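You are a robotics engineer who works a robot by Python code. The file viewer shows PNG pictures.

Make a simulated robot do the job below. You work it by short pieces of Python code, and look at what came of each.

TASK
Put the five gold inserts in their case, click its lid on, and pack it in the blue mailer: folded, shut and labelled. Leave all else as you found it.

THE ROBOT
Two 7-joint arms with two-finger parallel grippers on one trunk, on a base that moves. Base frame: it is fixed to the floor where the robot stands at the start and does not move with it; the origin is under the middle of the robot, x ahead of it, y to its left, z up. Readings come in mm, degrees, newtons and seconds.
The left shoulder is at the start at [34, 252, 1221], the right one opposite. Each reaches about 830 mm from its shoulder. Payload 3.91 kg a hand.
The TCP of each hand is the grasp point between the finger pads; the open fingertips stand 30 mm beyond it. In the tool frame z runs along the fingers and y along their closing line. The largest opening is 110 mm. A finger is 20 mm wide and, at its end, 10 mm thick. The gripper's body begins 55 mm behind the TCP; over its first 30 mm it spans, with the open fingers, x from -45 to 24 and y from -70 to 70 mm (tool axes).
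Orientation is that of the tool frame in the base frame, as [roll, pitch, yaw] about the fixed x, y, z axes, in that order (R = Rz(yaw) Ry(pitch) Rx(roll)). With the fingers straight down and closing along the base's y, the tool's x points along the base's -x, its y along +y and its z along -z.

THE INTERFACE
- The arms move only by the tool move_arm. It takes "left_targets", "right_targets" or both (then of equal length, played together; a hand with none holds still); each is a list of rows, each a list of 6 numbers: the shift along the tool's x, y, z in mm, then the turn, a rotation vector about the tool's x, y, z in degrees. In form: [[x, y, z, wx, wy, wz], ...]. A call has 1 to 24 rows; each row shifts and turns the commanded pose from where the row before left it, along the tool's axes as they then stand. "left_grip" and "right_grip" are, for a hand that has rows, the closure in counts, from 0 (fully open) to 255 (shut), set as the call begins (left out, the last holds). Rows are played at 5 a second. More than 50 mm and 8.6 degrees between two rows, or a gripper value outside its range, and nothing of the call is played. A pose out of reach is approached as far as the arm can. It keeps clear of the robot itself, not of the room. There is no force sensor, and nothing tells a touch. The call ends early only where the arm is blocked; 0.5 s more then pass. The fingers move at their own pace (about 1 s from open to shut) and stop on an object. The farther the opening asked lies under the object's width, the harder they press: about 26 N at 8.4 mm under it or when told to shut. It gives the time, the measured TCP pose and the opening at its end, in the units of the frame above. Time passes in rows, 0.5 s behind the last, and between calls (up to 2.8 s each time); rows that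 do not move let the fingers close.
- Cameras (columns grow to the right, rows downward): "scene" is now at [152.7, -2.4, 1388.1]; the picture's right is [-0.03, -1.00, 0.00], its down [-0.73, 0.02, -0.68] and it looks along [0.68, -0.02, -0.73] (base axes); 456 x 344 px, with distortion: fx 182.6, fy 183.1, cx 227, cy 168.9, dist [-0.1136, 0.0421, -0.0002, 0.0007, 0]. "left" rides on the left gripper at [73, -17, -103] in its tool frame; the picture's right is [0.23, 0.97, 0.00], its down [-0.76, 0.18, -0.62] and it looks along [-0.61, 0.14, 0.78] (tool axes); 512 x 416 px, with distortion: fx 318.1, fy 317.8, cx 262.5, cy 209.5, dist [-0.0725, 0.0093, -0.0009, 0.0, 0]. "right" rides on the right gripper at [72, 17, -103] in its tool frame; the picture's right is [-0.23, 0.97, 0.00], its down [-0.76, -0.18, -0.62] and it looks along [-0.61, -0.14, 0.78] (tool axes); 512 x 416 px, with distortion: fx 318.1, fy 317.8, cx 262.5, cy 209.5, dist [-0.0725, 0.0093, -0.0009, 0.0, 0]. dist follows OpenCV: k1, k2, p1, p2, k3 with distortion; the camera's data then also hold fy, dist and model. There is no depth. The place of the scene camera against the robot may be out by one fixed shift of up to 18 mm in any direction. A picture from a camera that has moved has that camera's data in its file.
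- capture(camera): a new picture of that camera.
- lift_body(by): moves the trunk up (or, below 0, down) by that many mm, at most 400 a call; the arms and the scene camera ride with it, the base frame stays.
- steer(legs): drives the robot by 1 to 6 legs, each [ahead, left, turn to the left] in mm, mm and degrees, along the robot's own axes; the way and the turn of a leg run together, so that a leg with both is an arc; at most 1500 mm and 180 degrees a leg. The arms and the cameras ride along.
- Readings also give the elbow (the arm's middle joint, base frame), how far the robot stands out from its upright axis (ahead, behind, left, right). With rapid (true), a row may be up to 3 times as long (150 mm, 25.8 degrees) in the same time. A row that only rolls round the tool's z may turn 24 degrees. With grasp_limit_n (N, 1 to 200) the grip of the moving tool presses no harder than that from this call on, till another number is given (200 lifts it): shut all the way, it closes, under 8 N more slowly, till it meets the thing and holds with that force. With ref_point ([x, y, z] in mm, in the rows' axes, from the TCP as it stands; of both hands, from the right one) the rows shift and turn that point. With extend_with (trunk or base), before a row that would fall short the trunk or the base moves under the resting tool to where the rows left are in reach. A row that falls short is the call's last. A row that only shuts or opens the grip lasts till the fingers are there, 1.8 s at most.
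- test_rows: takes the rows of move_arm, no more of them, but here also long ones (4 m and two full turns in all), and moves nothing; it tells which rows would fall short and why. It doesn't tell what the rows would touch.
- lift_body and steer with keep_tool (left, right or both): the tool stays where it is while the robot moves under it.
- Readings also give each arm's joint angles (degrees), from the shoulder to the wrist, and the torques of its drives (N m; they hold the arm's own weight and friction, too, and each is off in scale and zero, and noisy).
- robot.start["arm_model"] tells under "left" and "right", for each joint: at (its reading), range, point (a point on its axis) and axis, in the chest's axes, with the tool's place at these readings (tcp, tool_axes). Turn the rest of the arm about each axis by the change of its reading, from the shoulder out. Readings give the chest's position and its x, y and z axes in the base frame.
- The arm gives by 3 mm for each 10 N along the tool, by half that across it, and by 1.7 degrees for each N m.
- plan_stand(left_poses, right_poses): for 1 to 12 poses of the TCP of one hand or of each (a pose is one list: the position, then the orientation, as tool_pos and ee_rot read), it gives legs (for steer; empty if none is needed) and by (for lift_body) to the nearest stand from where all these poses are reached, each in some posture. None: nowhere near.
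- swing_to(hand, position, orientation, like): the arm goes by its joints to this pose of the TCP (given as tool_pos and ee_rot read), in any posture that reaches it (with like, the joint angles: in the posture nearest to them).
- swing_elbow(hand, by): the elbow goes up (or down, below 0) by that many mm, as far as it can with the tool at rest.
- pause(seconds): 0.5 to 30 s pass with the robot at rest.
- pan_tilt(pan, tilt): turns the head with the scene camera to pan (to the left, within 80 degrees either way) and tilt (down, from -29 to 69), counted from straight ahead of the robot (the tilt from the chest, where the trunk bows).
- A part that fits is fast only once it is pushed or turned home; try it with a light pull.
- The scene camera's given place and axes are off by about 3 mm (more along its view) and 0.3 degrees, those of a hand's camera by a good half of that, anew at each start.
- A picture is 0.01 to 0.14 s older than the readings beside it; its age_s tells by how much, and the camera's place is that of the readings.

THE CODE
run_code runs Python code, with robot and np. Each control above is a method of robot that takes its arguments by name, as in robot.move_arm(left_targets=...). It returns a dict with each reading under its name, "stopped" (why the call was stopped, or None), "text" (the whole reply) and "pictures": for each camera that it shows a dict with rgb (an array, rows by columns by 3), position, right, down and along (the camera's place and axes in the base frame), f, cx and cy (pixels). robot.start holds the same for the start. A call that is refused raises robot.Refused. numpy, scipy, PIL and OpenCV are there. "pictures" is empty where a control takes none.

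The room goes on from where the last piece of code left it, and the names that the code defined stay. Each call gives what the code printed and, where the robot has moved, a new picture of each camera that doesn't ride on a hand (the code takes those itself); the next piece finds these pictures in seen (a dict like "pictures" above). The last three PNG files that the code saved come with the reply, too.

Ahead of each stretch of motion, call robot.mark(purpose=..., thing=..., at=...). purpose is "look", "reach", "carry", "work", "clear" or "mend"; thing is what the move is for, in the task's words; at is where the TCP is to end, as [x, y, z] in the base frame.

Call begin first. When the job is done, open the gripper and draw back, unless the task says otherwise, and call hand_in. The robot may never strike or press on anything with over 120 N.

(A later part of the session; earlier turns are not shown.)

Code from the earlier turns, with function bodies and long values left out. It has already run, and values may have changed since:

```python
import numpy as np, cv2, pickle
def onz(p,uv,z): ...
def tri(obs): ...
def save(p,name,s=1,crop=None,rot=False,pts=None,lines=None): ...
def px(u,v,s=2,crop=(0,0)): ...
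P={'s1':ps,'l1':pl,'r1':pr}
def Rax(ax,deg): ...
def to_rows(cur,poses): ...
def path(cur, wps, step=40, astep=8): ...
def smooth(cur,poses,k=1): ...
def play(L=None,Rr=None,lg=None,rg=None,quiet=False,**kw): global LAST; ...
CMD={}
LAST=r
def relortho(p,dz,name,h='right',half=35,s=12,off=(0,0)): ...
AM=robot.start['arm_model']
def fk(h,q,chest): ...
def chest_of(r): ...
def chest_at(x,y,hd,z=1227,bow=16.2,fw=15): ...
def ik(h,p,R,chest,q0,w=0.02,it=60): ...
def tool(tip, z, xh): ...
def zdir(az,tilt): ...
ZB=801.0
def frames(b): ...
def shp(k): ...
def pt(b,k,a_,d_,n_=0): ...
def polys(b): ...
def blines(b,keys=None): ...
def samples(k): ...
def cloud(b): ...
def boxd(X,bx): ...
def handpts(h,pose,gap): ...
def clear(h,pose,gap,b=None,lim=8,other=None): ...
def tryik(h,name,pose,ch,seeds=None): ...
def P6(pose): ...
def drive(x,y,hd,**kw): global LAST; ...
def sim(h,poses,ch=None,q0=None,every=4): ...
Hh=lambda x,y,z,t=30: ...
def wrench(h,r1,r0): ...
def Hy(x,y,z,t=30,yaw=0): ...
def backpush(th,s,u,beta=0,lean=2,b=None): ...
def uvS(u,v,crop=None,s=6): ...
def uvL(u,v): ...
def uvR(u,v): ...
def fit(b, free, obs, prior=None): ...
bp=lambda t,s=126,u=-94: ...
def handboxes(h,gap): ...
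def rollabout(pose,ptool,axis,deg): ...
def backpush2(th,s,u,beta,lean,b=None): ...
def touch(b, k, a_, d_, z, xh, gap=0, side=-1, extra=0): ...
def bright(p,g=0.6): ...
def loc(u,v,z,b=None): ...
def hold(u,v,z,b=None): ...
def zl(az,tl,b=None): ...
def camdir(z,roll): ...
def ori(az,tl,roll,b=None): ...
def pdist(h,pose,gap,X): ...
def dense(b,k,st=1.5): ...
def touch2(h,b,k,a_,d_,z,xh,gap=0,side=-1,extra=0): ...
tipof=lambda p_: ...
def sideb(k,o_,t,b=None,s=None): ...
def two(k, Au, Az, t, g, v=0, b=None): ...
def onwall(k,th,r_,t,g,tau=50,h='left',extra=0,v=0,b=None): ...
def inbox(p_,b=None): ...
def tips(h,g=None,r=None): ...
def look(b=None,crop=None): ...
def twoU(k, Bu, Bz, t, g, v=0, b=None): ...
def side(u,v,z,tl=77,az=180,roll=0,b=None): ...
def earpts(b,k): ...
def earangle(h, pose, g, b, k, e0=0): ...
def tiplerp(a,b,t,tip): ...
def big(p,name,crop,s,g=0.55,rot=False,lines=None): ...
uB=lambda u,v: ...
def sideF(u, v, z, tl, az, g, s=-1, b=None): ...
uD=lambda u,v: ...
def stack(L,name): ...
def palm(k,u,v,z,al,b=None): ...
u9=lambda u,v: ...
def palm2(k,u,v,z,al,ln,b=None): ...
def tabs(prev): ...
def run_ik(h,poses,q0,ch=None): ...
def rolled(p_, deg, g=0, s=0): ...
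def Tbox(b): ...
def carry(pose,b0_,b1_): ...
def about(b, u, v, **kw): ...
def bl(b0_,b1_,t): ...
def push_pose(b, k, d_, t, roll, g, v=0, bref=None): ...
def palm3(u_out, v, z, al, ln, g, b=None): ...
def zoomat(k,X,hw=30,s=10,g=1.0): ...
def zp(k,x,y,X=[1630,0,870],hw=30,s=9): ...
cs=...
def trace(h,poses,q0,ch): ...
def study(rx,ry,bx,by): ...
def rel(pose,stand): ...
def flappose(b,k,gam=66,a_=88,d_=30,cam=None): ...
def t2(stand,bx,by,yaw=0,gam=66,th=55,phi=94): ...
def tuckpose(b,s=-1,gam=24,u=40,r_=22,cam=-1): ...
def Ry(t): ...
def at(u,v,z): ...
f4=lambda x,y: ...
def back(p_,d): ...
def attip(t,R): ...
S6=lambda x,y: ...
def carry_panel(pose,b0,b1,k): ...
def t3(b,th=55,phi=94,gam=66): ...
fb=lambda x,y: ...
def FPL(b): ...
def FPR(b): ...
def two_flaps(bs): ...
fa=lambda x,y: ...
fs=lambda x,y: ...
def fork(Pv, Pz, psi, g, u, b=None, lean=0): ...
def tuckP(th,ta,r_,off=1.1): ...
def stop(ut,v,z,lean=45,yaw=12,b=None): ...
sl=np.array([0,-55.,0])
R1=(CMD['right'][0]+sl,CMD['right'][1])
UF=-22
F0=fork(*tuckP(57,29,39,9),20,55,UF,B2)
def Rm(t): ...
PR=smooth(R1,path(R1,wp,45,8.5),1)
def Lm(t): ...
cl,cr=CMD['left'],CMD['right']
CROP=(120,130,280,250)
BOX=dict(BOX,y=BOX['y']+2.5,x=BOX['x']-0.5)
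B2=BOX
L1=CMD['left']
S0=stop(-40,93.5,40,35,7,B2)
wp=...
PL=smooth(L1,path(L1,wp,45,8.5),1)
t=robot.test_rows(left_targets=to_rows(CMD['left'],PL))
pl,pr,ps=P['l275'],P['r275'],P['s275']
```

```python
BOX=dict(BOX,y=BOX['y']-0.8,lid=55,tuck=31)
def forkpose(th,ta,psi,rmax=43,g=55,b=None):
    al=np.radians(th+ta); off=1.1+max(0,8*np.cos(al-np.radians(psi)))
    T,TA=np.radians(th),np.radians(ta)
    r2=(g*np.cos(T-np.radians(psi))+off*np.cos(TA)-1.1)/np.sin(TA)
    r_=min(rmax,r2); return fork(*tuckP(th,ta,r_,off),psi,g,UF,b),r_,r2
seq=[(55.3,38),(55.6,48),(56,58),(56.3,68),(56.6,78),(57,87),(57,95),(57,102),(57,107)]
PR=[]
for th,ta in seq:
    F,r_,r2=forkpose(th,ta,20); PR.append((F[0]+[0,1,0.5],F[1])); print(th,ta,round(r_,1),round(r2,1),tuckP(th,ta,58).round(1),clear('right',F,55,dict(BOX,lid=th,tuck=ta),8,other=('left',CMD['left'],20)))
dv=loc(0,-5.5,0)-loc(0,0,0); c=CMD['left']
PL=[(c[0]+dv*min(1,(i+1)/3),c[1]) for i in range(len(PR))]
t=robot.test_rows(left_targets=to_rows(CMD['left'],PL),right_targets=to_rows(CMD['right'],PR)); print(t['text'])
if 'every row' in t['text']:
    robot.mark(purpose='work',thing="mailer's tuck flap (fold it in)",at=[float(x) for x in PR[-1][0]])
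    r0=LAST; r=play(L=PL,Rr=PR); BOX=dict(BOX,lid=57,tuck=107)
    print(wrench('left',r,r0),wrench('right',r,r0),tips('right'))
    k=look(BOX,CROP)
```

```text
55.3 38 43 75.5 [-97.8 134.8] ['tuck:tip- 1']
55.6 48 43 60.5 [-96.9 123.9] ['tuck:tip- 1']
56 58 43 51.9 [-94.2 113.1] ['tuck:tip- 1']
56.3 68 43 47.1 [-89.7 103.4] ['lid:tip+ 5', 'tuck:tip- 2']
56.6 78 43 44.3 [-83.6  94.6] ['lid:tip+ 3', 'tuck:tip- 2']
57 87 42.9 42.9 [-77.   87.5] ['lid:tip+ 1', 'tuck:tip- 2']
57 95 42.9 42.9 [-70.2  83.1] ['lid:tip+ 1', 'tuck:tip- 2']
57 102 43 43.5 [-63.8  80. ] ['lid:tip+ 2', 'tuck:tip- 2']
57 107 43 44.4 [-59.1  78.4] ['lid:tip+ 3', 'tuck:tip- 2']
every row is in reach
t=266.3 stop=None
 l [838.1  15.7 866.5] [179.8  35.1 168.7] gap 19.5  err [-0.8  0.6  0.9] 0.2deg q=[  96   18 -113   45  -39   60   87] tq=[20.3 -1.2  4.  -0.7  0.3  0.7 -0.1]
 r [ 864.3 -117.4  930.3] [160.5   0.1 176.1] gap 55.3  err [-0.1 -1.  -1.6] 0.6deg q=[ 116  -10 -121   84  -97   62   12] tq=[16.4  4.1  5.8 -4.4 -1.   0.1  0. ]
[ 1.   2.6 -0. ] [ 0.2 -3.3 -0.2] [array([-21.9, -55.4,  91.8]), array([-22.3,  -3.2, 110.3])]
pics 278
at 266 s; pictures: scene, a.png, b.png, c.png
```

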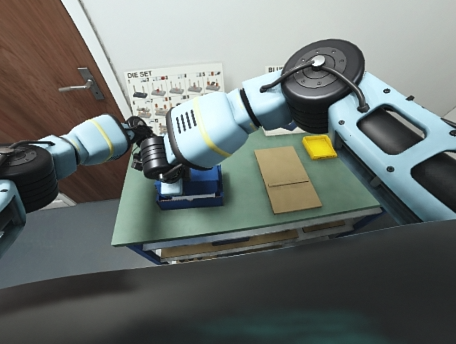

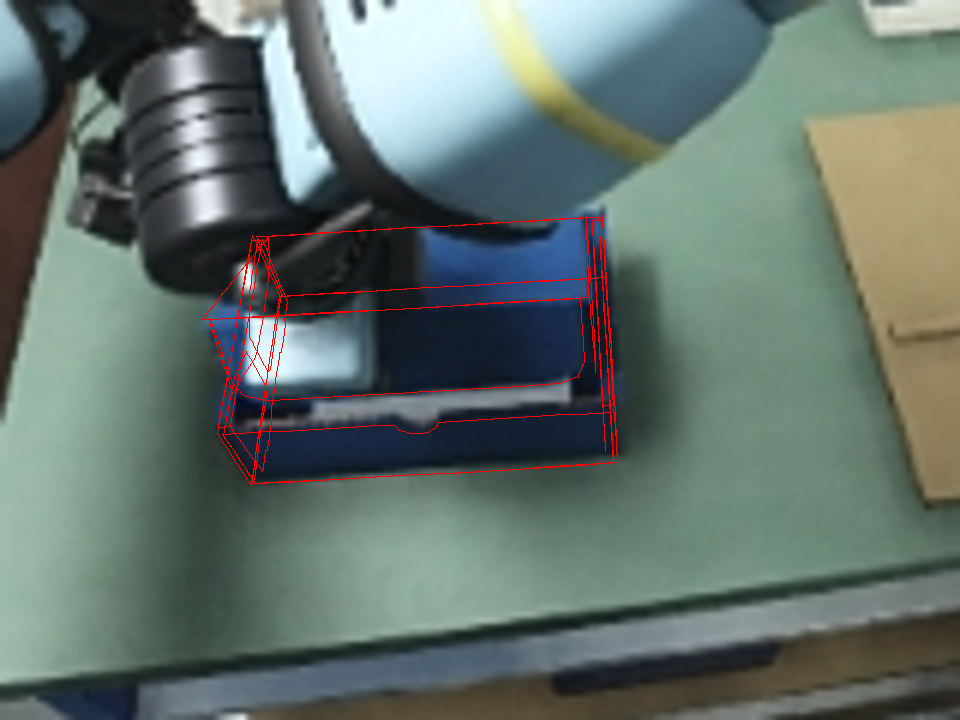

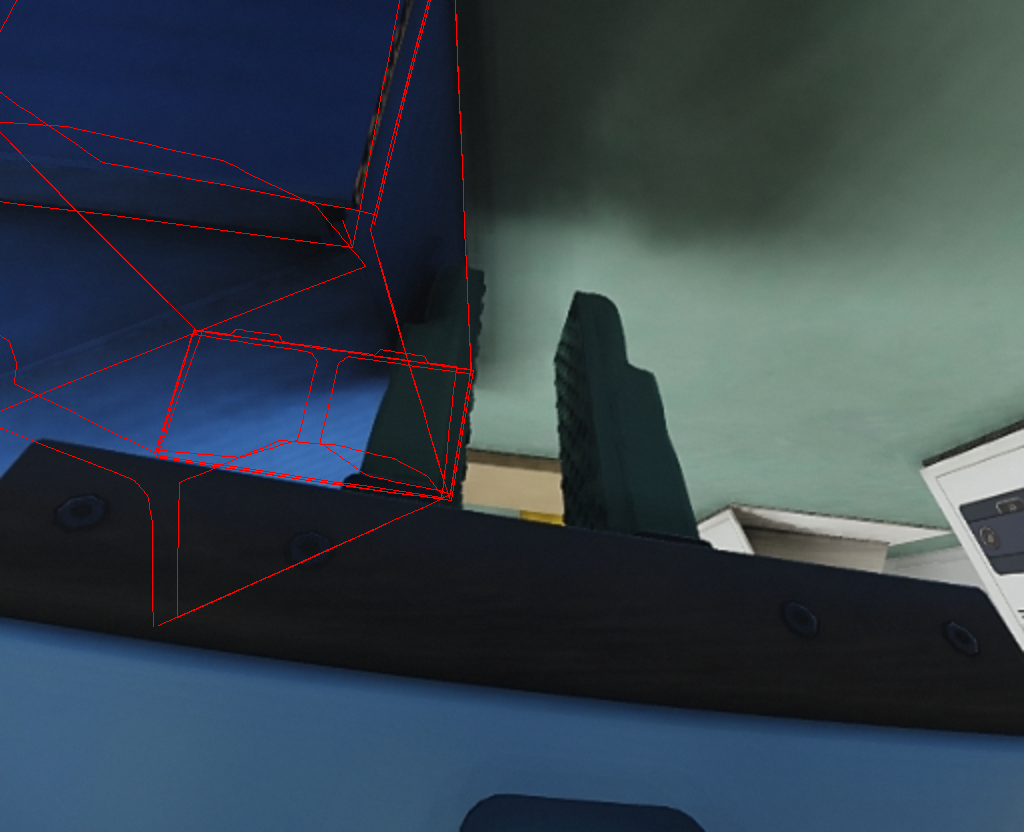

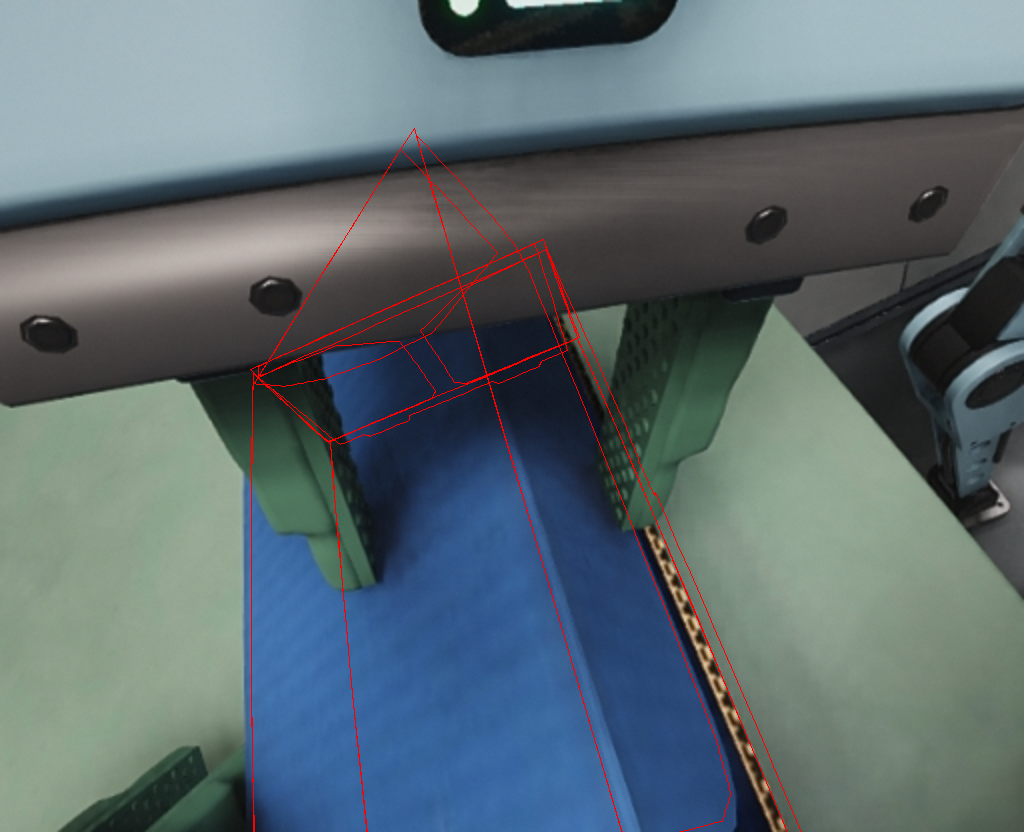

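```python
pr=P['r278']; print(inbox(pr['position']))
print('wall top',inbox(onz(pr,uvR(655,540),ZB+62)),inbox(onz(pr,uvR(780,826),ZB+62)),inbox(onz(pr,uvR(563,325),ZB+62)))
print('hinge',inbox(onz(pr,uvR(245,500),ZB+63)),inbox(onz(pr,uvR(244,740),ZB+63)))
for z in(128,131,134): print('crease',z,inbox(onz(pr,uvR(562,620),ZB+z)),inbox(onz(pr,uvR(631,828),ZB+z)))
for z in(72,75,78): print('tip',z,inbox(onz(pr,uvR(647,552),ZB+z)),inbox(onz(pr,uvR(722,742),ZB+z)))
big(pr,'a.png',(80,0,290,280),4,g=0.55,rot=True); big(P['s278'],'b.png',(145,155,235,215),13,g=0.55)
```

```text
[-94.3 -58.3 232.2]
wall top [-25.4 -62.3  62. ] [-96.8 -63.8  62. ] [ 62.1 -61.8  62. ]
hinge [42.4 69.9 63. ] [-41.4  70.   63. ]
crease 128 [-59.6 -41.5 128. ] [-90.9 -42.5 128. ]
crease 131 [-60.6 -42.  131. ] [-91. -43. 131.]
crease 134 [-61.6 -42.5 134. ] [-91.1 -43.4 134. ]
tip 72 [-31.8 -59.   72. ] [-78.6 -58.8  72. ]
tip 75 [-32.9 -59.   75. ] [-78.9 -58.8  75. ]
tip 78 [-34.1 -58.9  78. ] [-79.2 -58.8  78. ]
at 266 s; pictures: a.png, b.png
```

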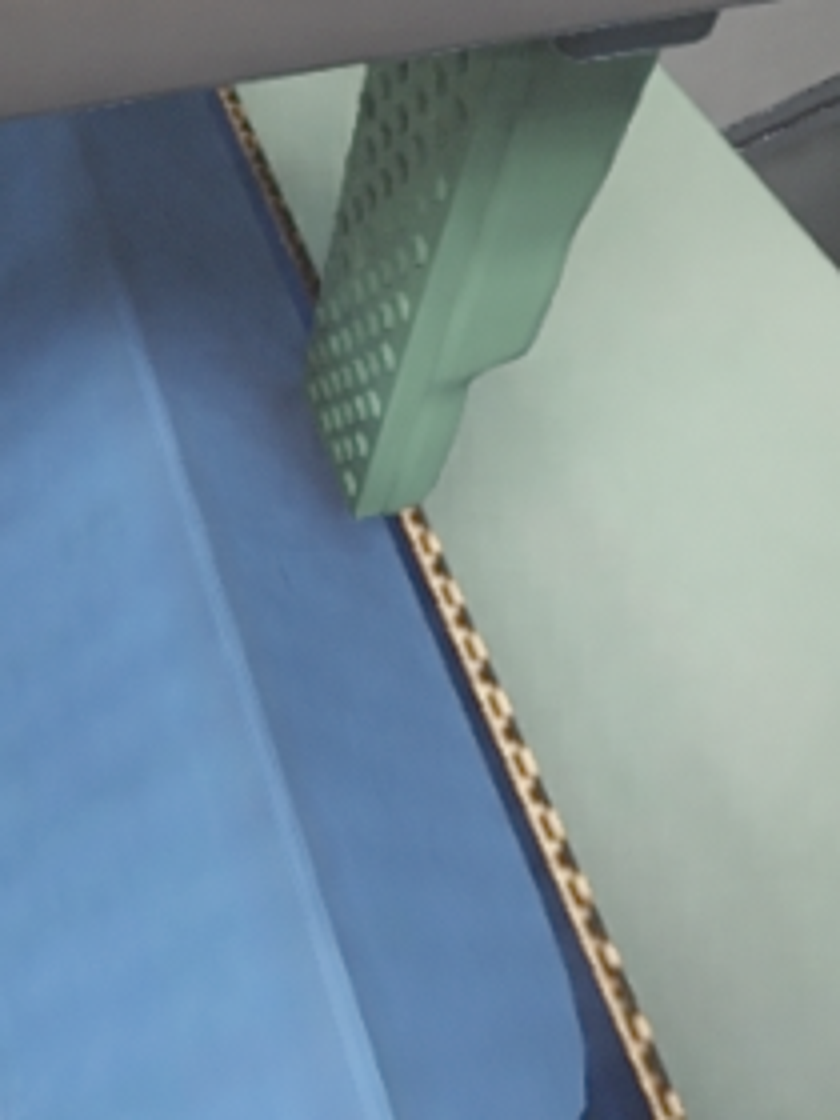

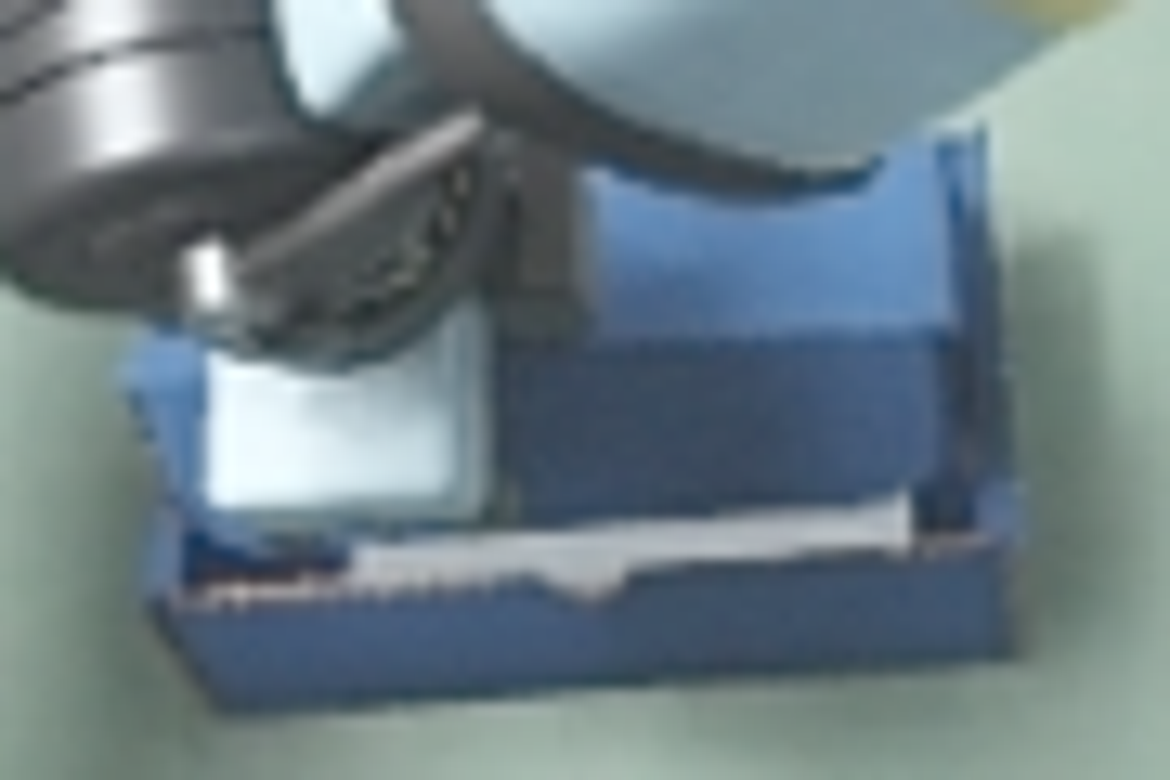

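```python
BOX=dict(BOX,y=BOX['y']+2.5,lid=59,tuck=105,front=92)
ref=fork(*tuckP(59,105,40.1),20,55,UF); dd=CMD['right'][0]-ref[0]; print(dd)
PR=[]
for th,ta,psi in[(59.5,107.3,20),(62,107.8,20),(65,107.6,21),(68,106.5,22),(71,105,23)]:
    F,r_,r2=forkpose(th,ta,psi,rmax=42); PR.append((F[0]+dd*[1,0.6,1],F[1])); print(th,ta,round(r_,1),tuckP(th,ta,58).round(1),tuckP(th,ta,r_).round(1),clear('right',F,55,dict(BOX,lid=th,tuck=ta),10,other=('left',CMD['left'],20)))
robot.mark(purpose='work',thing="mailer's lid (guide the tuck flap inside the front wall)",at=[float(x) for x in PR[-1][0]])
r0=LAST; r=play(Rr=PR); BOX=dict(BOX,lid=71,tuck=105)
print(wrench('left',r,r0),wrench('right',r,r0),tips('right'))
k=look(BOX,CROP); big(P['r'+k],'c.png',(80,0,290,280),4,g=0.55,rot=True); big(P['s'+k],'b.png',(145,155,235,215),13,g=0.55)
```

```text
[0.1 0.1 1.6]
59.5 107.3 42 [-59.3  72.8] [-55.7  88.3] ['lid:tip+ 2', 'tuck:tip- 2']
62 107.8 41.4 [-59.1  67.1] [-56.2  83.5] ['lid:tip+ 2', 'tuck:tip- 2']
65 107.6 40.0 [-59.4  60.6] [-57.1  78.4] ['lid:tip+ 1', 'tuck:tip- 1']
68 106.5 38.4 [-60.2  54.1] [-58.3  73.6] ['front:tip- 8', 'lid:tip+ 1', 'tuck:tip- 2']
71 105 36.7 [-61.1  47.5] [-59.6  68.8] ['front:tip- 4', 'lid:tip+ 1', 'tuck:tip- 2']
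t=267.7 stop=None
 l [838.1  15.6 866.5] [179.8  35.1 168.6] gap 19.6  err [-0.8  0.5  0.9] 0.2deg q=[  96   18 -113   45  -39   60   87] tq=[19.8 -1.9  4.5 -0.3  0.5  0.5 -0.1]
 r [ 863.9 -122.8  909.3] [157.    0.3 175.9] gap 56.1  err [-0.1 -1.3 -0.4] 0.3deg q=[ 112  -11 -121   84 -106   64   17] tq=[14.4  1.9  5.5 -3.6 -0.4 -0.1  0. ]
[-1.7 -0.3  0.5] [0.4 2.2 2.5] [array([-21.7, -61.3,  69.7]), array([-21.9,  -9.7,  91.6])]
pics 281
at 268 s; pictures: scene, a.png, c.png, b.png
```

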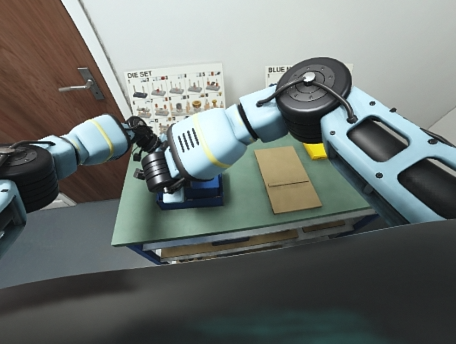

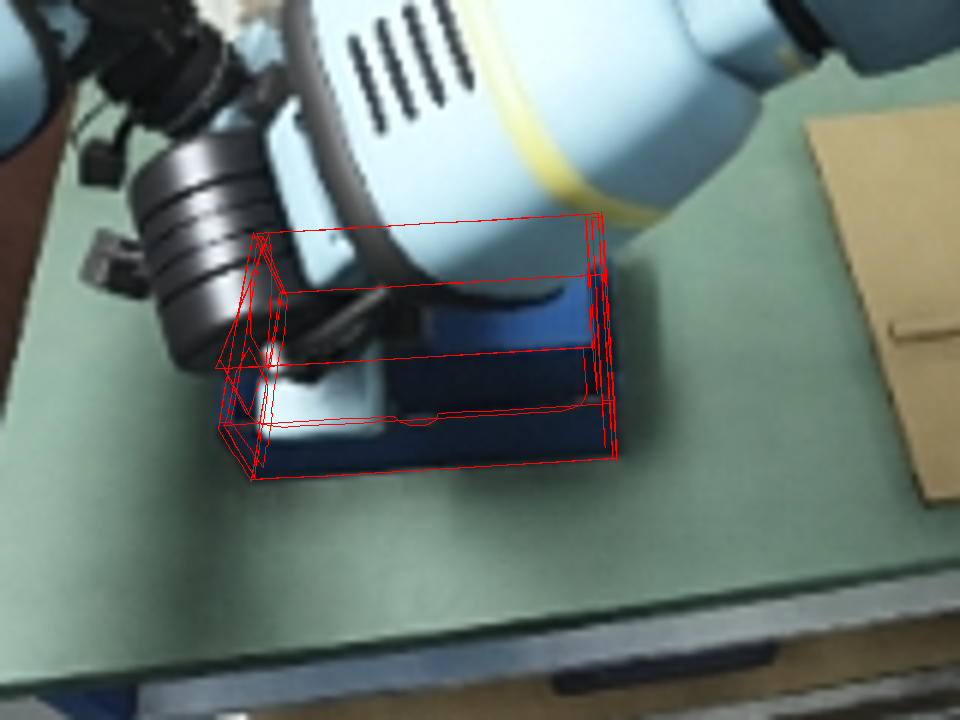

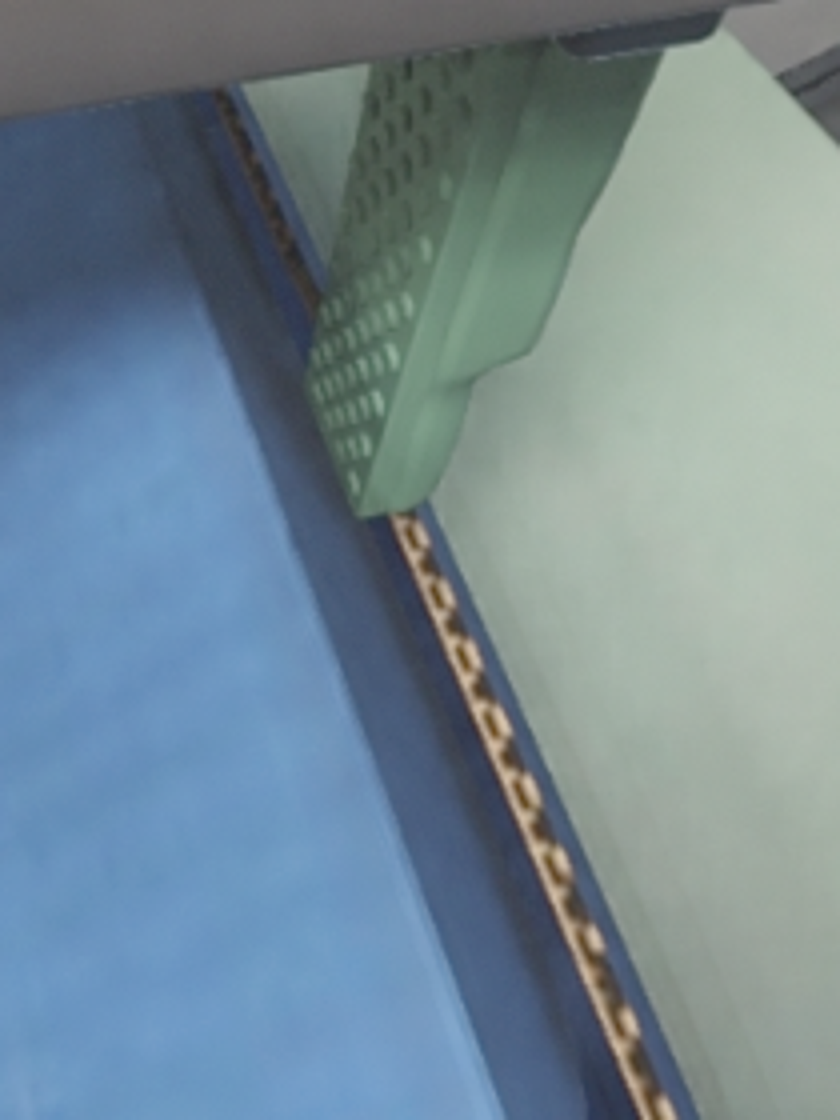

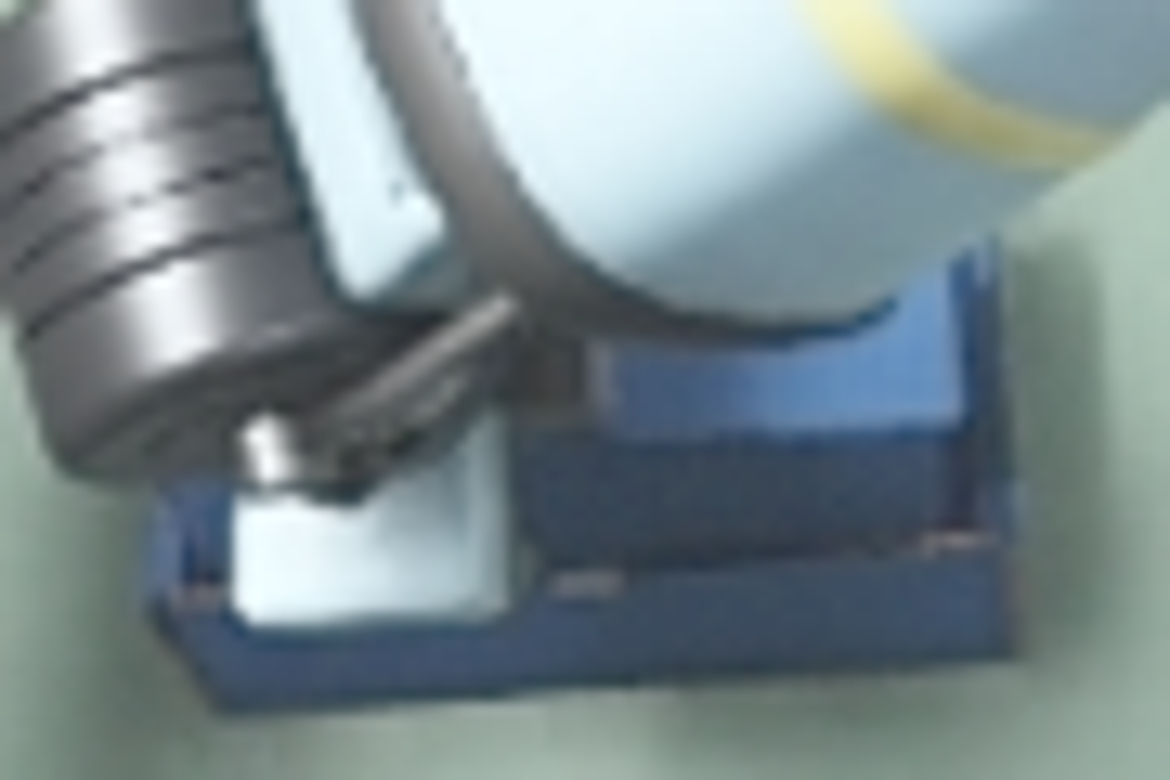

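```python
def forkQ(th,psi,a_=81.5,g=56,dz=0):
    T=np.radians(th); Q=np.array([67-a_*np.sin(T)+1.1*np.cos(T),63+a_*np.cos(T)+1.1*np.sin(T)+dz])
    Pq=Q-g*np.array([np.cos(np.radians(psi)),np.sin(np.radians(psi))]); return fork(*Pq,psi,g,UF)
dd=CMD['right'][0]-forkQ(71,23)[0]; print(dd)
seq=[(72.5,16),(75.5,9),(79.5,3),(83.5,0),(87,0),(89.5,0),(91,0),(91.5,0)]
PR=[(forkQ(*s)[0]+dd*[1,1,max(0,1-i/6)],forkQ(*s)[1]) for i,s in enumerate(seq)]
for s,p_ in zip(seq,PR): print(s,clear('right',p_,56,dict(BOX,lid=s[0],tuck=178-s[0]),8,other=('left',CMD['left'],20)))
t=robot.test_rows(right_targets=to_rows(CMD['right'],PR)); print(t['text'])
```

```text
[0.2 1.3 1.5]
(72.5, 16) ['lid:tip+ 3', 'tuck:tip- 6']
(75.5, 9) ['lid:tip+ 3', 'tuck:tip- 6']
(79.5, 3) ['lid:tip+ 2', 'tuck:tip- 6']
(83.5, 0) ['lid:tip+ 2', 'tuck:tip- 6', 'OTHER:cam 32']
(87, 0) ['lid:tip+ 2', 'tuck:tip- 6', 'OTHER:cam 30']
(89.5, 0) ['front:tip- 5', 'lid:tip+ 1', 'tuck:tip- 6', 'OTHER:cam 28']
(91, 0) ['front:tip- 4', 'lid:tip+ 1', 'tuck:tip- 7', 'OTHER:cam 27']
(91.5, 0) ['front:tip- 4', 'lid:tip+ 1', 'tuck:tip- 7', 'OTHER:cam 26']
every row is in reach
at 268 s; pictures: scene
```

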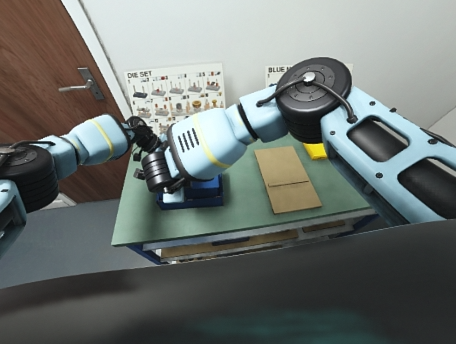

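```python
robot.mark(purpose='work',thing="mailer's lid (press it shut)",at=[float(x) for x in PR[-1][0]])
r0=LAST; r=play(Rr=PR); BOX=dict(BOX,lid=90,tuck=89,front=90)
print(wrench('left',r,r0),wrench('right',r,r0),tips('right'))
k=look(BOX,CROP); big(P['s'+k],'a.png',(145,155,235,215),13,g=0.55); save(P['r'+k],'c.png',2,rot=True); save(P['l'+k],'b.png',2)
```

```text
t=269.3 stop=None
 l [837.4  14.9 864.6] [179.8  35.1 168.6] gap 19.6  err [-1.5 -0.2 -1. ] 0.2deg q=[  96   18 -113   45  -39   60   87] tq=[20.8 -2.6  4.3 -0.2  0.5  0.4 -0.2]
 r [ 864.2 -117.8  894.1] [179.8  -0.1 175.9] gap 54.5  err [-0.1 -1.   1.1] 0.3deg q=[ 104   -8 -113   67  -84   68  -11] tq=[14.7  0.7  5.3 -3.  -0.5 -0.2 -0.1]
[-0.4 -0.7  0.2] [ 0.8 -0.2  0.6] [array([-21.9, -69.4,  63. ]), array([-22.1, -14.9,  63.2])]
pics 284
at 269 s; pictures: scene, a.png, c.png, b.png
```

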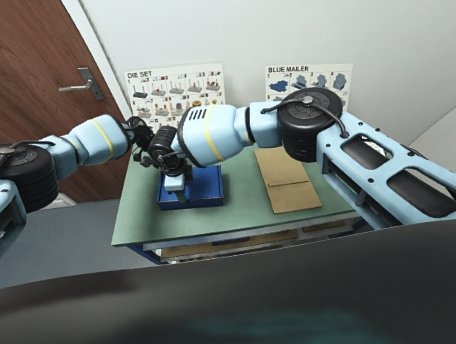

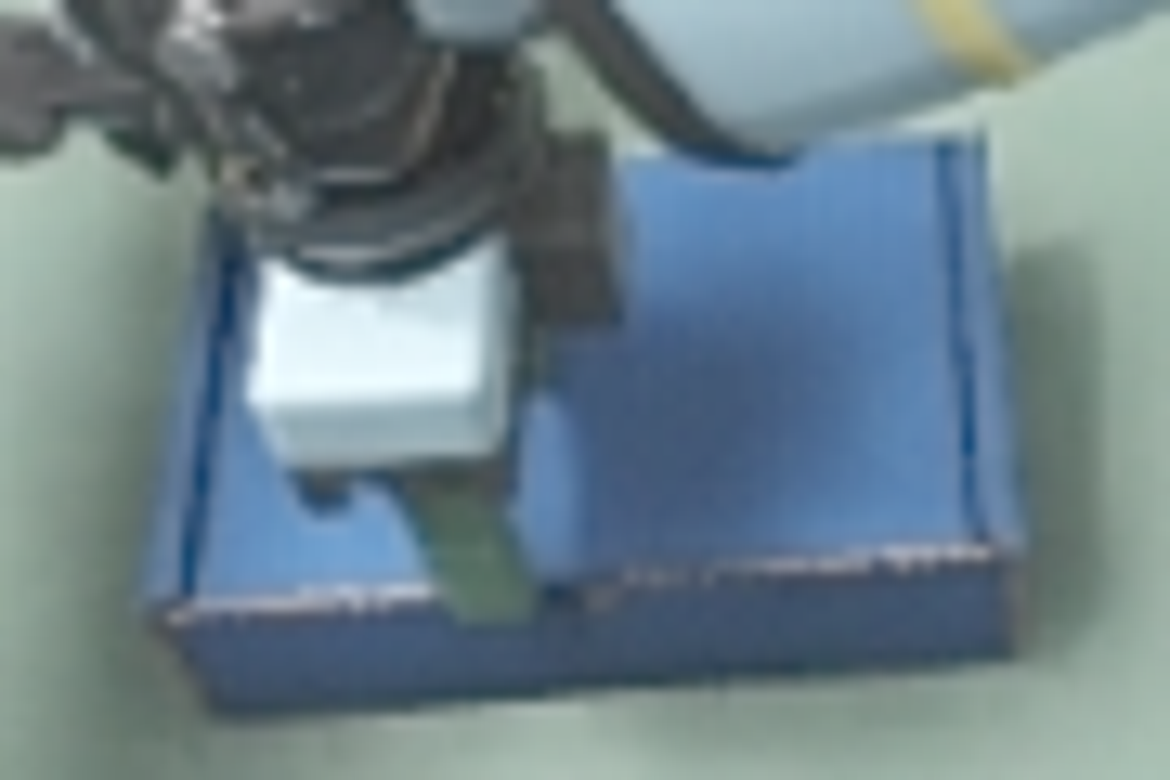

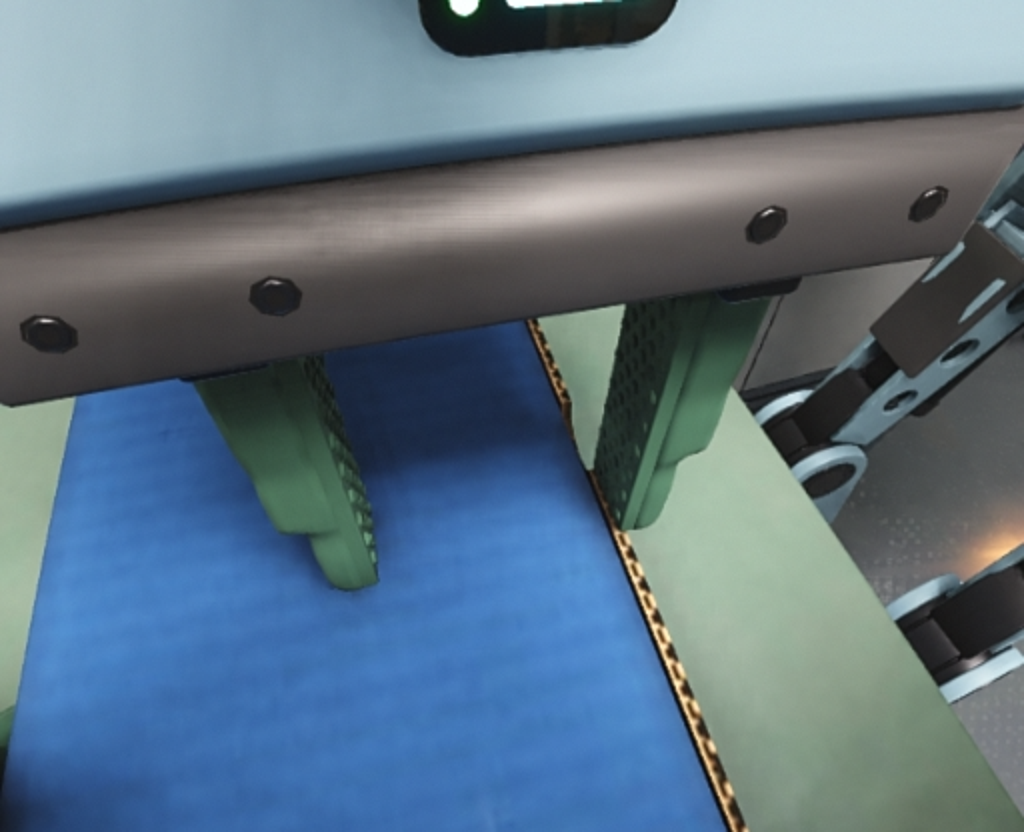

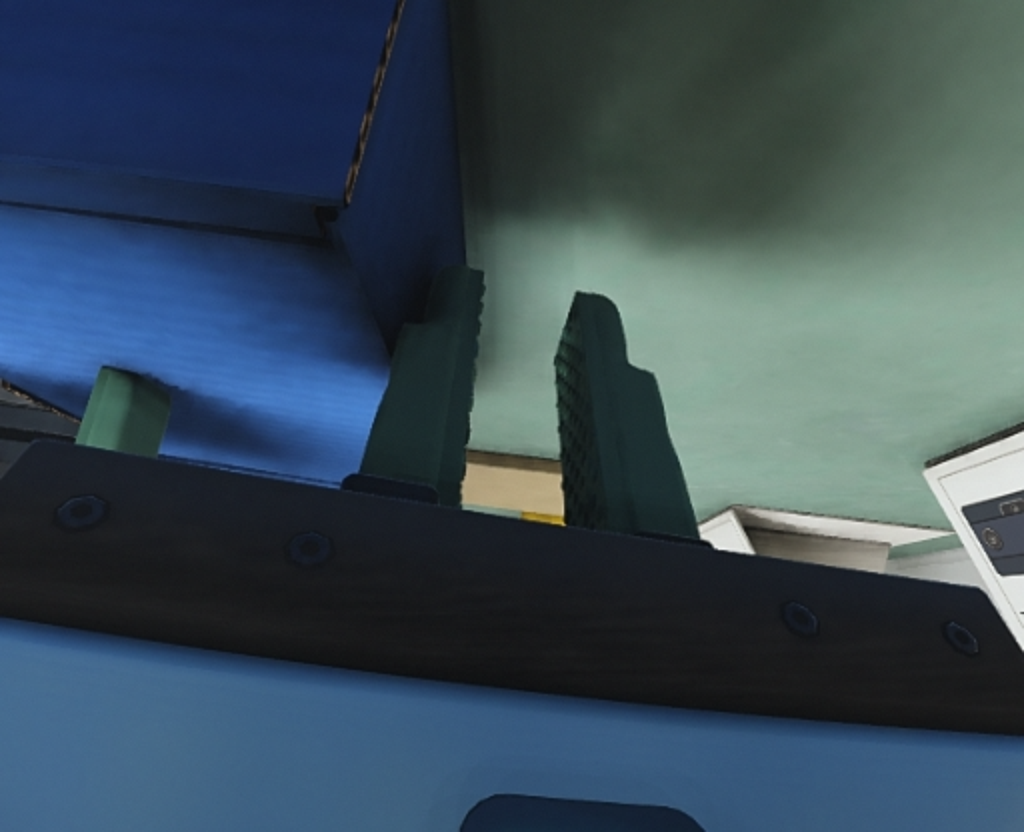

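```python
big(P['s251'],'a.png',(340,120,396,172),20,g=0.8)
big(P['s251'],'b.png',(308,108,344,134),32,g=1.0)
big(P['s242'],'c.png',(340,120,396,172),20,g=0.5)
```

```text
at 269 s; pictures: a.png, b.png, c.png
```

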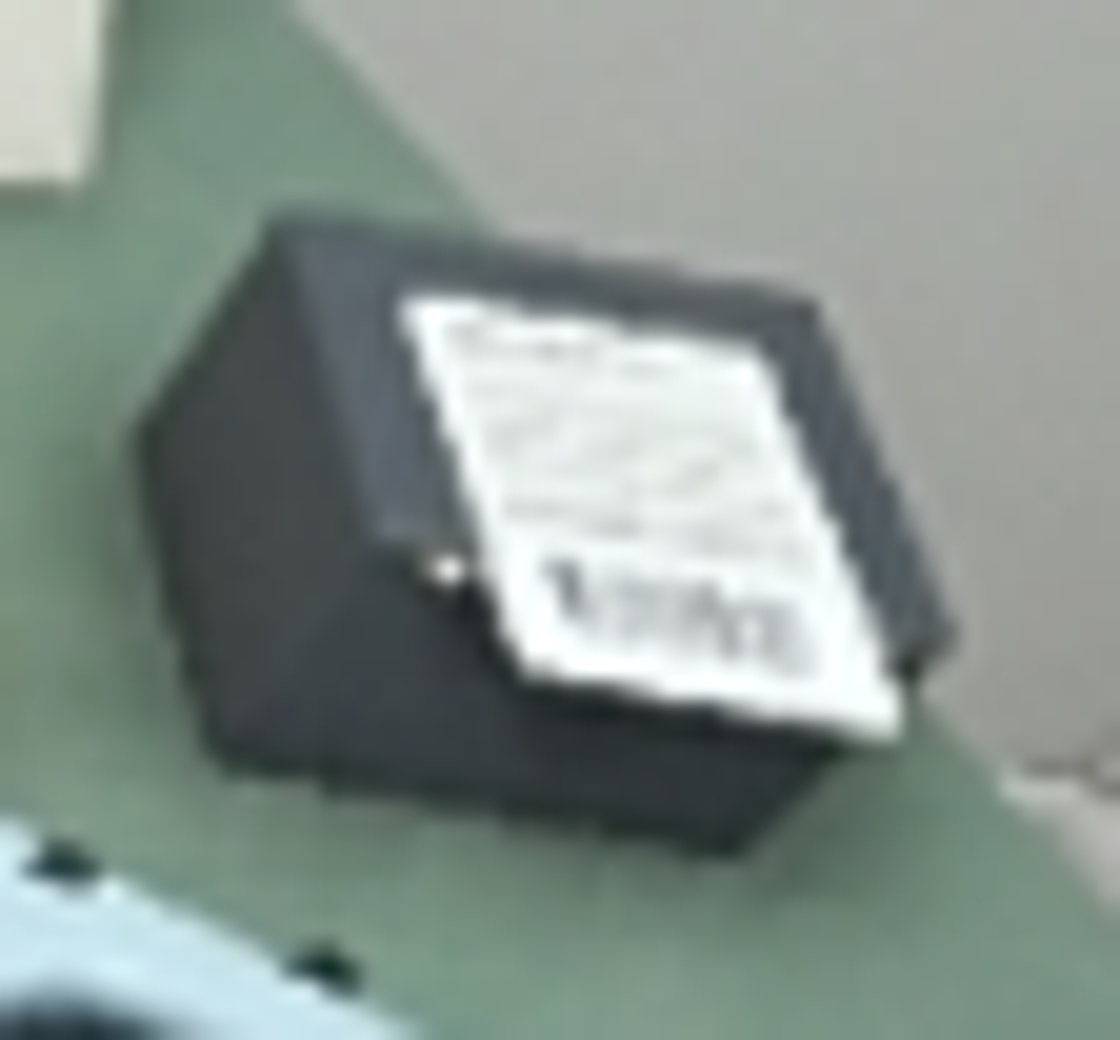

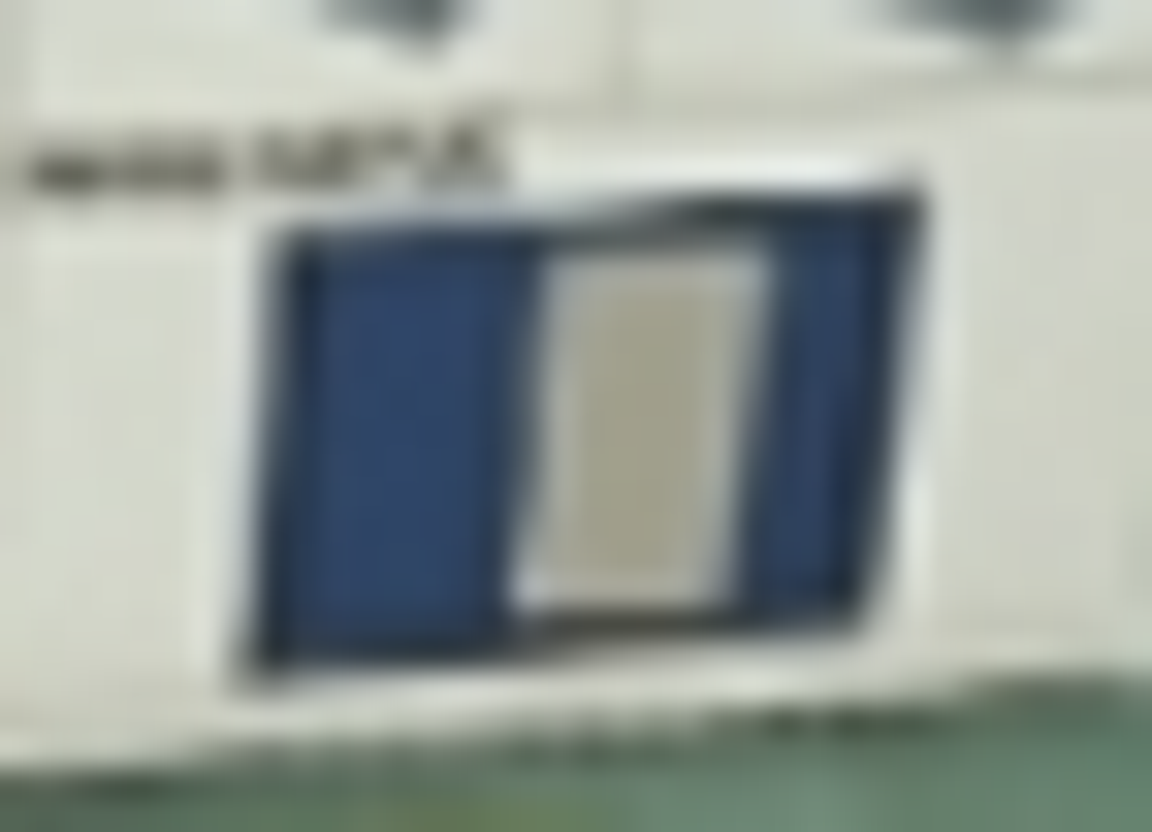

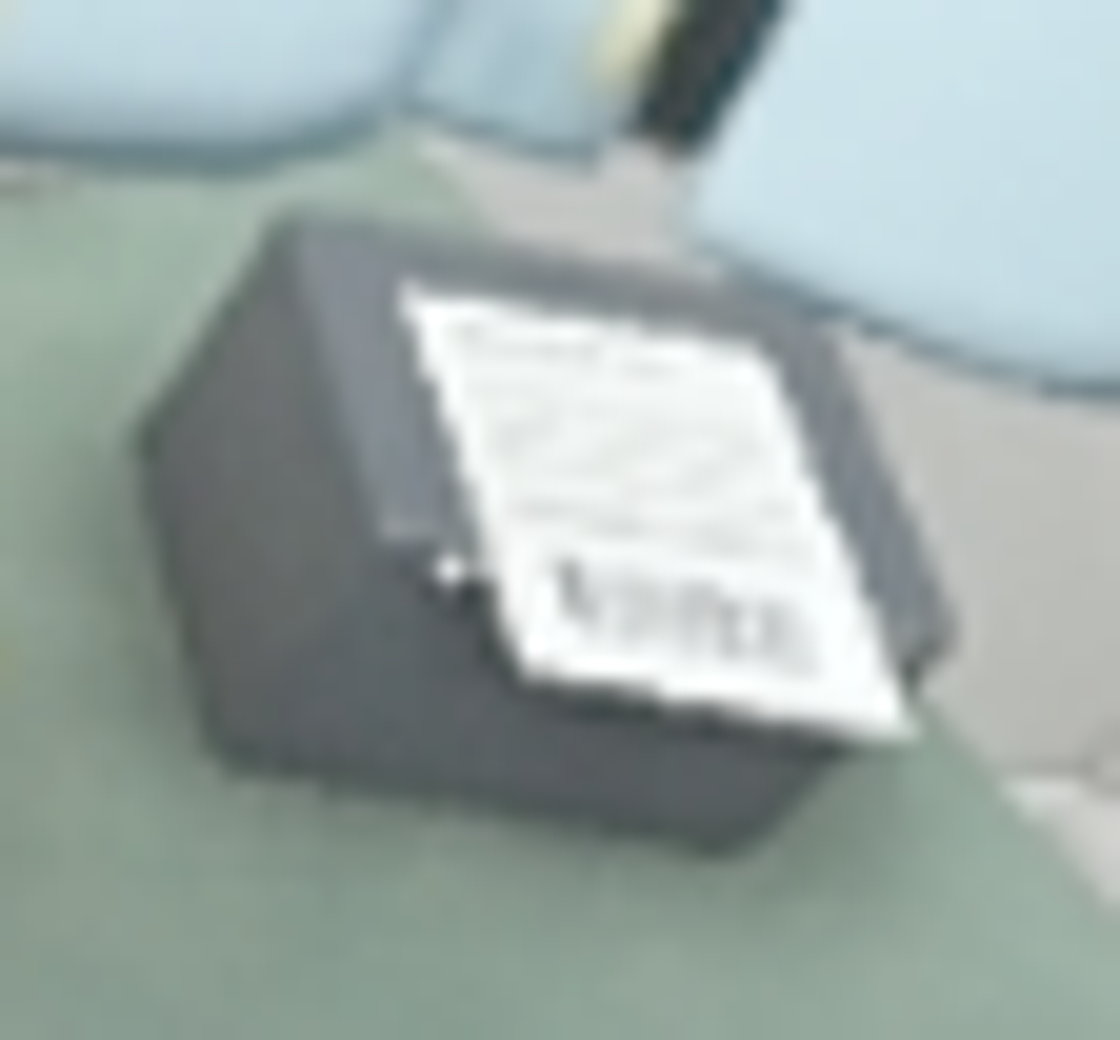

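```python
f20=lambda x,y:px(x,y,20,(340,120))
c251={'backL':(402,295),'backR':(762,350),'frontL':(528,678),'frontR':(912,738)}
for n,c in cs.items():
    X,e=tri([(P['s251'],f20(*c251[n]))]+[(P[k],zp(k,*xy)) for k,xy in zip(['s236','s0','s0b'],c)])
    X2,e2=tri([(P['s251'],f20(*c251[n])),(P['s236'],zp('s236',*c[0]))]); print(n,X,np.round(e,1),X2,np.round(e2,1))
bot=[onz(P['s251'],f20(*q),800) for q in[(135,440),(222,768),(738,858)]]; print('foot',bot)
for z in(880,885,890,895):
    top=[onz(P['s251'],f20(*q),z) for q in[(280,212),(382,540),(958,640)]]; print(z,np.round(np.array(top)[:,:2]-np.array(bot)[:,:2]).tolist())
    Lb={n:onz(P['s251'],f20(*q),z) for n,q in c251.items()}; print('   ',{n:v[:2].round() for n,v in Lb.items()},np.linalg.norm(Lb['backL']-Lb['frontL']).round(1),np.linalg.norm(Lb['frontR']-Lb['frontL']).round(1))
src=np.float32([(275,228),(928,185),(866,635),(240,680)]); dst=np.float32([(-108.6,68),(108.6,68),(108.6,-68),(-108.6,-68)])
Hm=cv2.getPerspectiveTransform(src,dst); print(cv2.perspectiveTransform(np.float32([[(543,255),(778,240),(730,603),(505,615)]]),Hm))
for nm,q0,q1 in(('cab front-left top',(820,268),(372,300)),('cab back-left top',(758,145),(238,198))):
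    print(nm,tri([(P['s0'],px(*q0,3)),(P['s0b'],px(*q1,3))]))
for z in(880,900,920): print(z,onz(P['s0'],px(820,268,3),z),onz(P['s0'],px(758,145,3),z))
print('floor',onz(P['s0'],px(828,512,3),0),onz(P['s0'],px(920,510,3),0))
```

```text
backL [1630.5   53.9  878.1] [1.2 5.2 5.6 4. ] [1626.1   51.9  884.2] [2. 2.]
backR [1704.7   26.6  877. ] [2.2 4.5 7.2 6.8] [1706.2   28.6  879.4] [1.4 1.4]
frontL [1577.6  -59.   880.5] [4.4 5.6 4.4 4. ] [1599.2  -45.8  869.5] [1.9 1.9]
frontR [1650.6  -86.2  881.7] [2.6 3.2 5.6 2.4] [1652.6  -84.4  883.4] [0.5 0.5]
foot [array([1630.8,   91.5,  800. ]), array([1590.8,  -10. ,  800. ]), array([1698.5,  -52.1,  800. ])]
880 [[-13.0, -9.0], [-13.0, -6.0], [-12.0, -7.0]]
    {'backL': array([1630.,   53.]), 'backR': array([1704.,   26.]), 'frontL': array([1585.,  -56.]), 'frontR': array([1657.,  -83.])} 118.4 76.4
885 [[-19.0, -14.0], [-19.0, -11.0], [-19.0, -11.0]]
    {'backL': array([1623.,   48.]), 'backR': array([1697.,   21.]), 'frontL': array([1579.,  -60.]), 'frontR': array([1650.,  -86.])} 117.2 75.7
890 [[-26.0, -19.0], [-25.0, -15.0], [-26.0, -15.0]]
    {'backL': array([1617.,   43.]), 'backR': array([1689.,   17.]), 'frontL': array([1573.,  -64.]), 'frontR': array([1643.,  -90.])} 116.0 74.9
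895 [[-32.0, -24.0], [-31.0, -19.0], [-34.0, -19.0]]
    {'backL': array([1610.,   39.]), 'backR': array([1682.,   12.]), 'frontL': array([1567.,  -68.]), 'frontR': array([1636.,  -93.])} 114.9 74.2
[[[-18.4  55. ]
  [ 60.3  54.8]
  [ 59.3 -54.8]
  [-18.7 -53.5]]]
cab front-left top (array([1562.9, -417.1,  788.2]), [5.9038202383457, 5.903820238345824])
cab back-left top (array([2591.9, -377.4,  841.7]), [1.0563737886856703, 1.056373788685507])
880 [1336.7 -351.2  880. ] [2418.  -351.3  880. ]
900 [1290.4 -338.1  900. ] [2329.7 -338.2  900. ]
920 [1244.2 -324.9  920. ] [2241.4 -325.   920. ]
floor [1397.1 -549.     0. ] [1396.8 -880.     0. ]
at 269 s; pictures: none, as the robot has not moved
```

```python
LF=np.array([1625,-67,877.]); LY=-22.0
def labelhand(F,yaw,delta,pitch,cam,depth=16,side=0):
    # F = middle of the label's front edge; label runs along heading 90+yaw; hand turned delta clockwise from it
    e=np.array([-np.sin(np.radians(yaw)),np.cos(np.radians(yaw)),0]); w=np.array([e[1],-e[0],0])
    h_=Rax([0,0,1],-delta+1e-9)@e; z=h_*np.cos(np.radians(pitch))-np.array([0,0,1])*np.sin(np.radians(pitch))
    return tool(F+e*depth+w*side,z,cam*np.array([h_[1],-h_[0],0]))
rng=np.random.default_rng(0); ch=chest_of(LAST); rg=np.array(AM['right']['range'])
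def families(pose,n=40,ch=ch):
    out=[]
    for i in range(n):
        q0=rng.uniform(rg[:,0]*.8,rg[:,1]*.8); q0[:4]=[rng.uniform(0,130),rng.uniform(0,70),rng.uniform(-130,0),90]
        q,e,ea,el=ik('right',*pose,ch,q0,it=50)
        if e<1 and ea<1: out.append((q,el,fk('right',q,ch)[2][5]))
    seen_=[]
    for q,el,wr in sorted(out,key=lambda t:(np.sign(t[0][5]),t[0][4]>0,t[1][2])):
        if all(np.abs(q-s).max()>22 for s in seen_): seen_.append(q); print('    ',q.round().astype(int),'elbow',el.round(),'wrist',wr.round())
for cam in(1,-1):
    print('pick cam',cam); families(labelhand(LF,LY,15,10,cam))
    print('place cam',cam); families(labelhand(loc(20.5,-57,80),BOX['yaw'],15,10,cam))
```

```text
pick cam 1
     [ 25  18  32  79  -1 -16 -78] elbow [1324. -479.  915.] wrist [1501. -225.  915.]
     [ 19  56 -18  79 -40 -37  17] elbow [1477. -512. 1026.] wrist [1501. -225.  915.]
     [ 29  65 -40  79 -38 -44  30] elbow [1500. -492. 1070.] wrist [1501. -225.  915.]
     [ 44  69 -64  79 -35 -49  39] elbow [1510. -472. 1100.] wrist [1501. -225.  915.]
     [ 61  71 -86  79 -32 -52  46] elbow [1512. -453. 1123.] wrist [1501. -225.  915.]
     [ 100   63 -145   79  -22  -60   65] elbow [1497. -388. 1177.] wrist [1501. -225.  915.]
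     [ 87   2 123  79  28 -56 146] elbow [1249. -242. 1093.] wrist [1501. -225.  915.]
     [  37    4   53   79 -146   22   41] elbow [1257. -415.  918.] wrist [1501. -225.  915.]
     [  54   -4   78   79 -139   35    7] elbow [1217. -337.  961.] wrist [1501. -225.  915.]
     [ 19  28  19  79 154  19 142] elbow [1373. -506.  933.] wrist [1501. -225.  915.]
     [  39   68  -55   79  144   47 -144] elbow [1507. -479. 1091.] wrist [1501. -225.  915.]
     [  55   71  -79   79  147   51 -136] elbow [1512. -459. 1116.] wrist [1501. -225.  915.]
place cam 1
     [ 24 -15 -57  80 -80 -79  -9] elbow [1097. -488.  911.] wrist [ 835. -324.  919.]
     [ 43  -8 -78  80 -56 -98  -2] elbow [1135. -398.  930.] wrist [ 835. -324.  919.]
     [ 23 -16 -55  80  98  77 170] elbow [1091. -496.  911.] wrist [ 835. -324.  919.]
pick cam -1
     [ 24  19  30  79  -5 -16 107] elbow [1330. -483.  916.] wrist [1501. -225.  915.]
     [ 17  39   6  79 -38 -26 170] elbow [1420. -519.  964.] wrist [1501. -225.  915.]
     [  39   68  -56   79  -36  -47 -143] elbow [1508. -478. 1092.] wrist [1501. -225.  915.]
     [  55   71  -79   79  -33  -51 -136] elbow [1512. -460. 1115.] wrist [1501. -225.  915.]
     [  75   70 -106   79  -29  -55 -129] elbow [1512. -436. 1140.] wrist [1501. -225.  915.]
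     [ 29  12  40  79  16 -17  75] elbow [1296. -456.  911.] wrist [1501. -225.  915.]
     [ 38   4  54  79  35 -23  39] elbow [1254. -410.  919.] wrist [1501. -225.  915.]
     [  32    8   45   79 -154   19 -121] elbow [1278. -439.  912.] wrist [1501. -225.  915.]
     [  81   -1  115   79 -149   53  153] elbow [1233. -253. 1067.] wrist [1501. -225.  915.]
     [ 16  43   1  79 141  28  -3] elbow [1434. -520.  976.] wrist [1501. -225.  915.]
     [ 22  59 -25  79 140  40  22] elbow [1487. -506. 1042.] wrist [1501. -225.  915.]
     [ 38  68 -55  79 144  47  36] elbow [1507. -480. 1090.] wrist [1501. -225.  915.]
place cam -1
     [ 24 -15 -57  80 -79 -79 170] elbow [1097. -488.  911.] wrist [ 835. -324.  919.]
     [  61   -7 -100   80  -29 -112 -166] elbow [1137. -320.  986.] wrist [ 835. -324.  919.]
     [ 25 -14 -58  80 102  80  -9] elbow [1100. -483.  910.] wrist [ 835. -324.  919.]
at 269 s; pictures: none, as the robot has not moved
```

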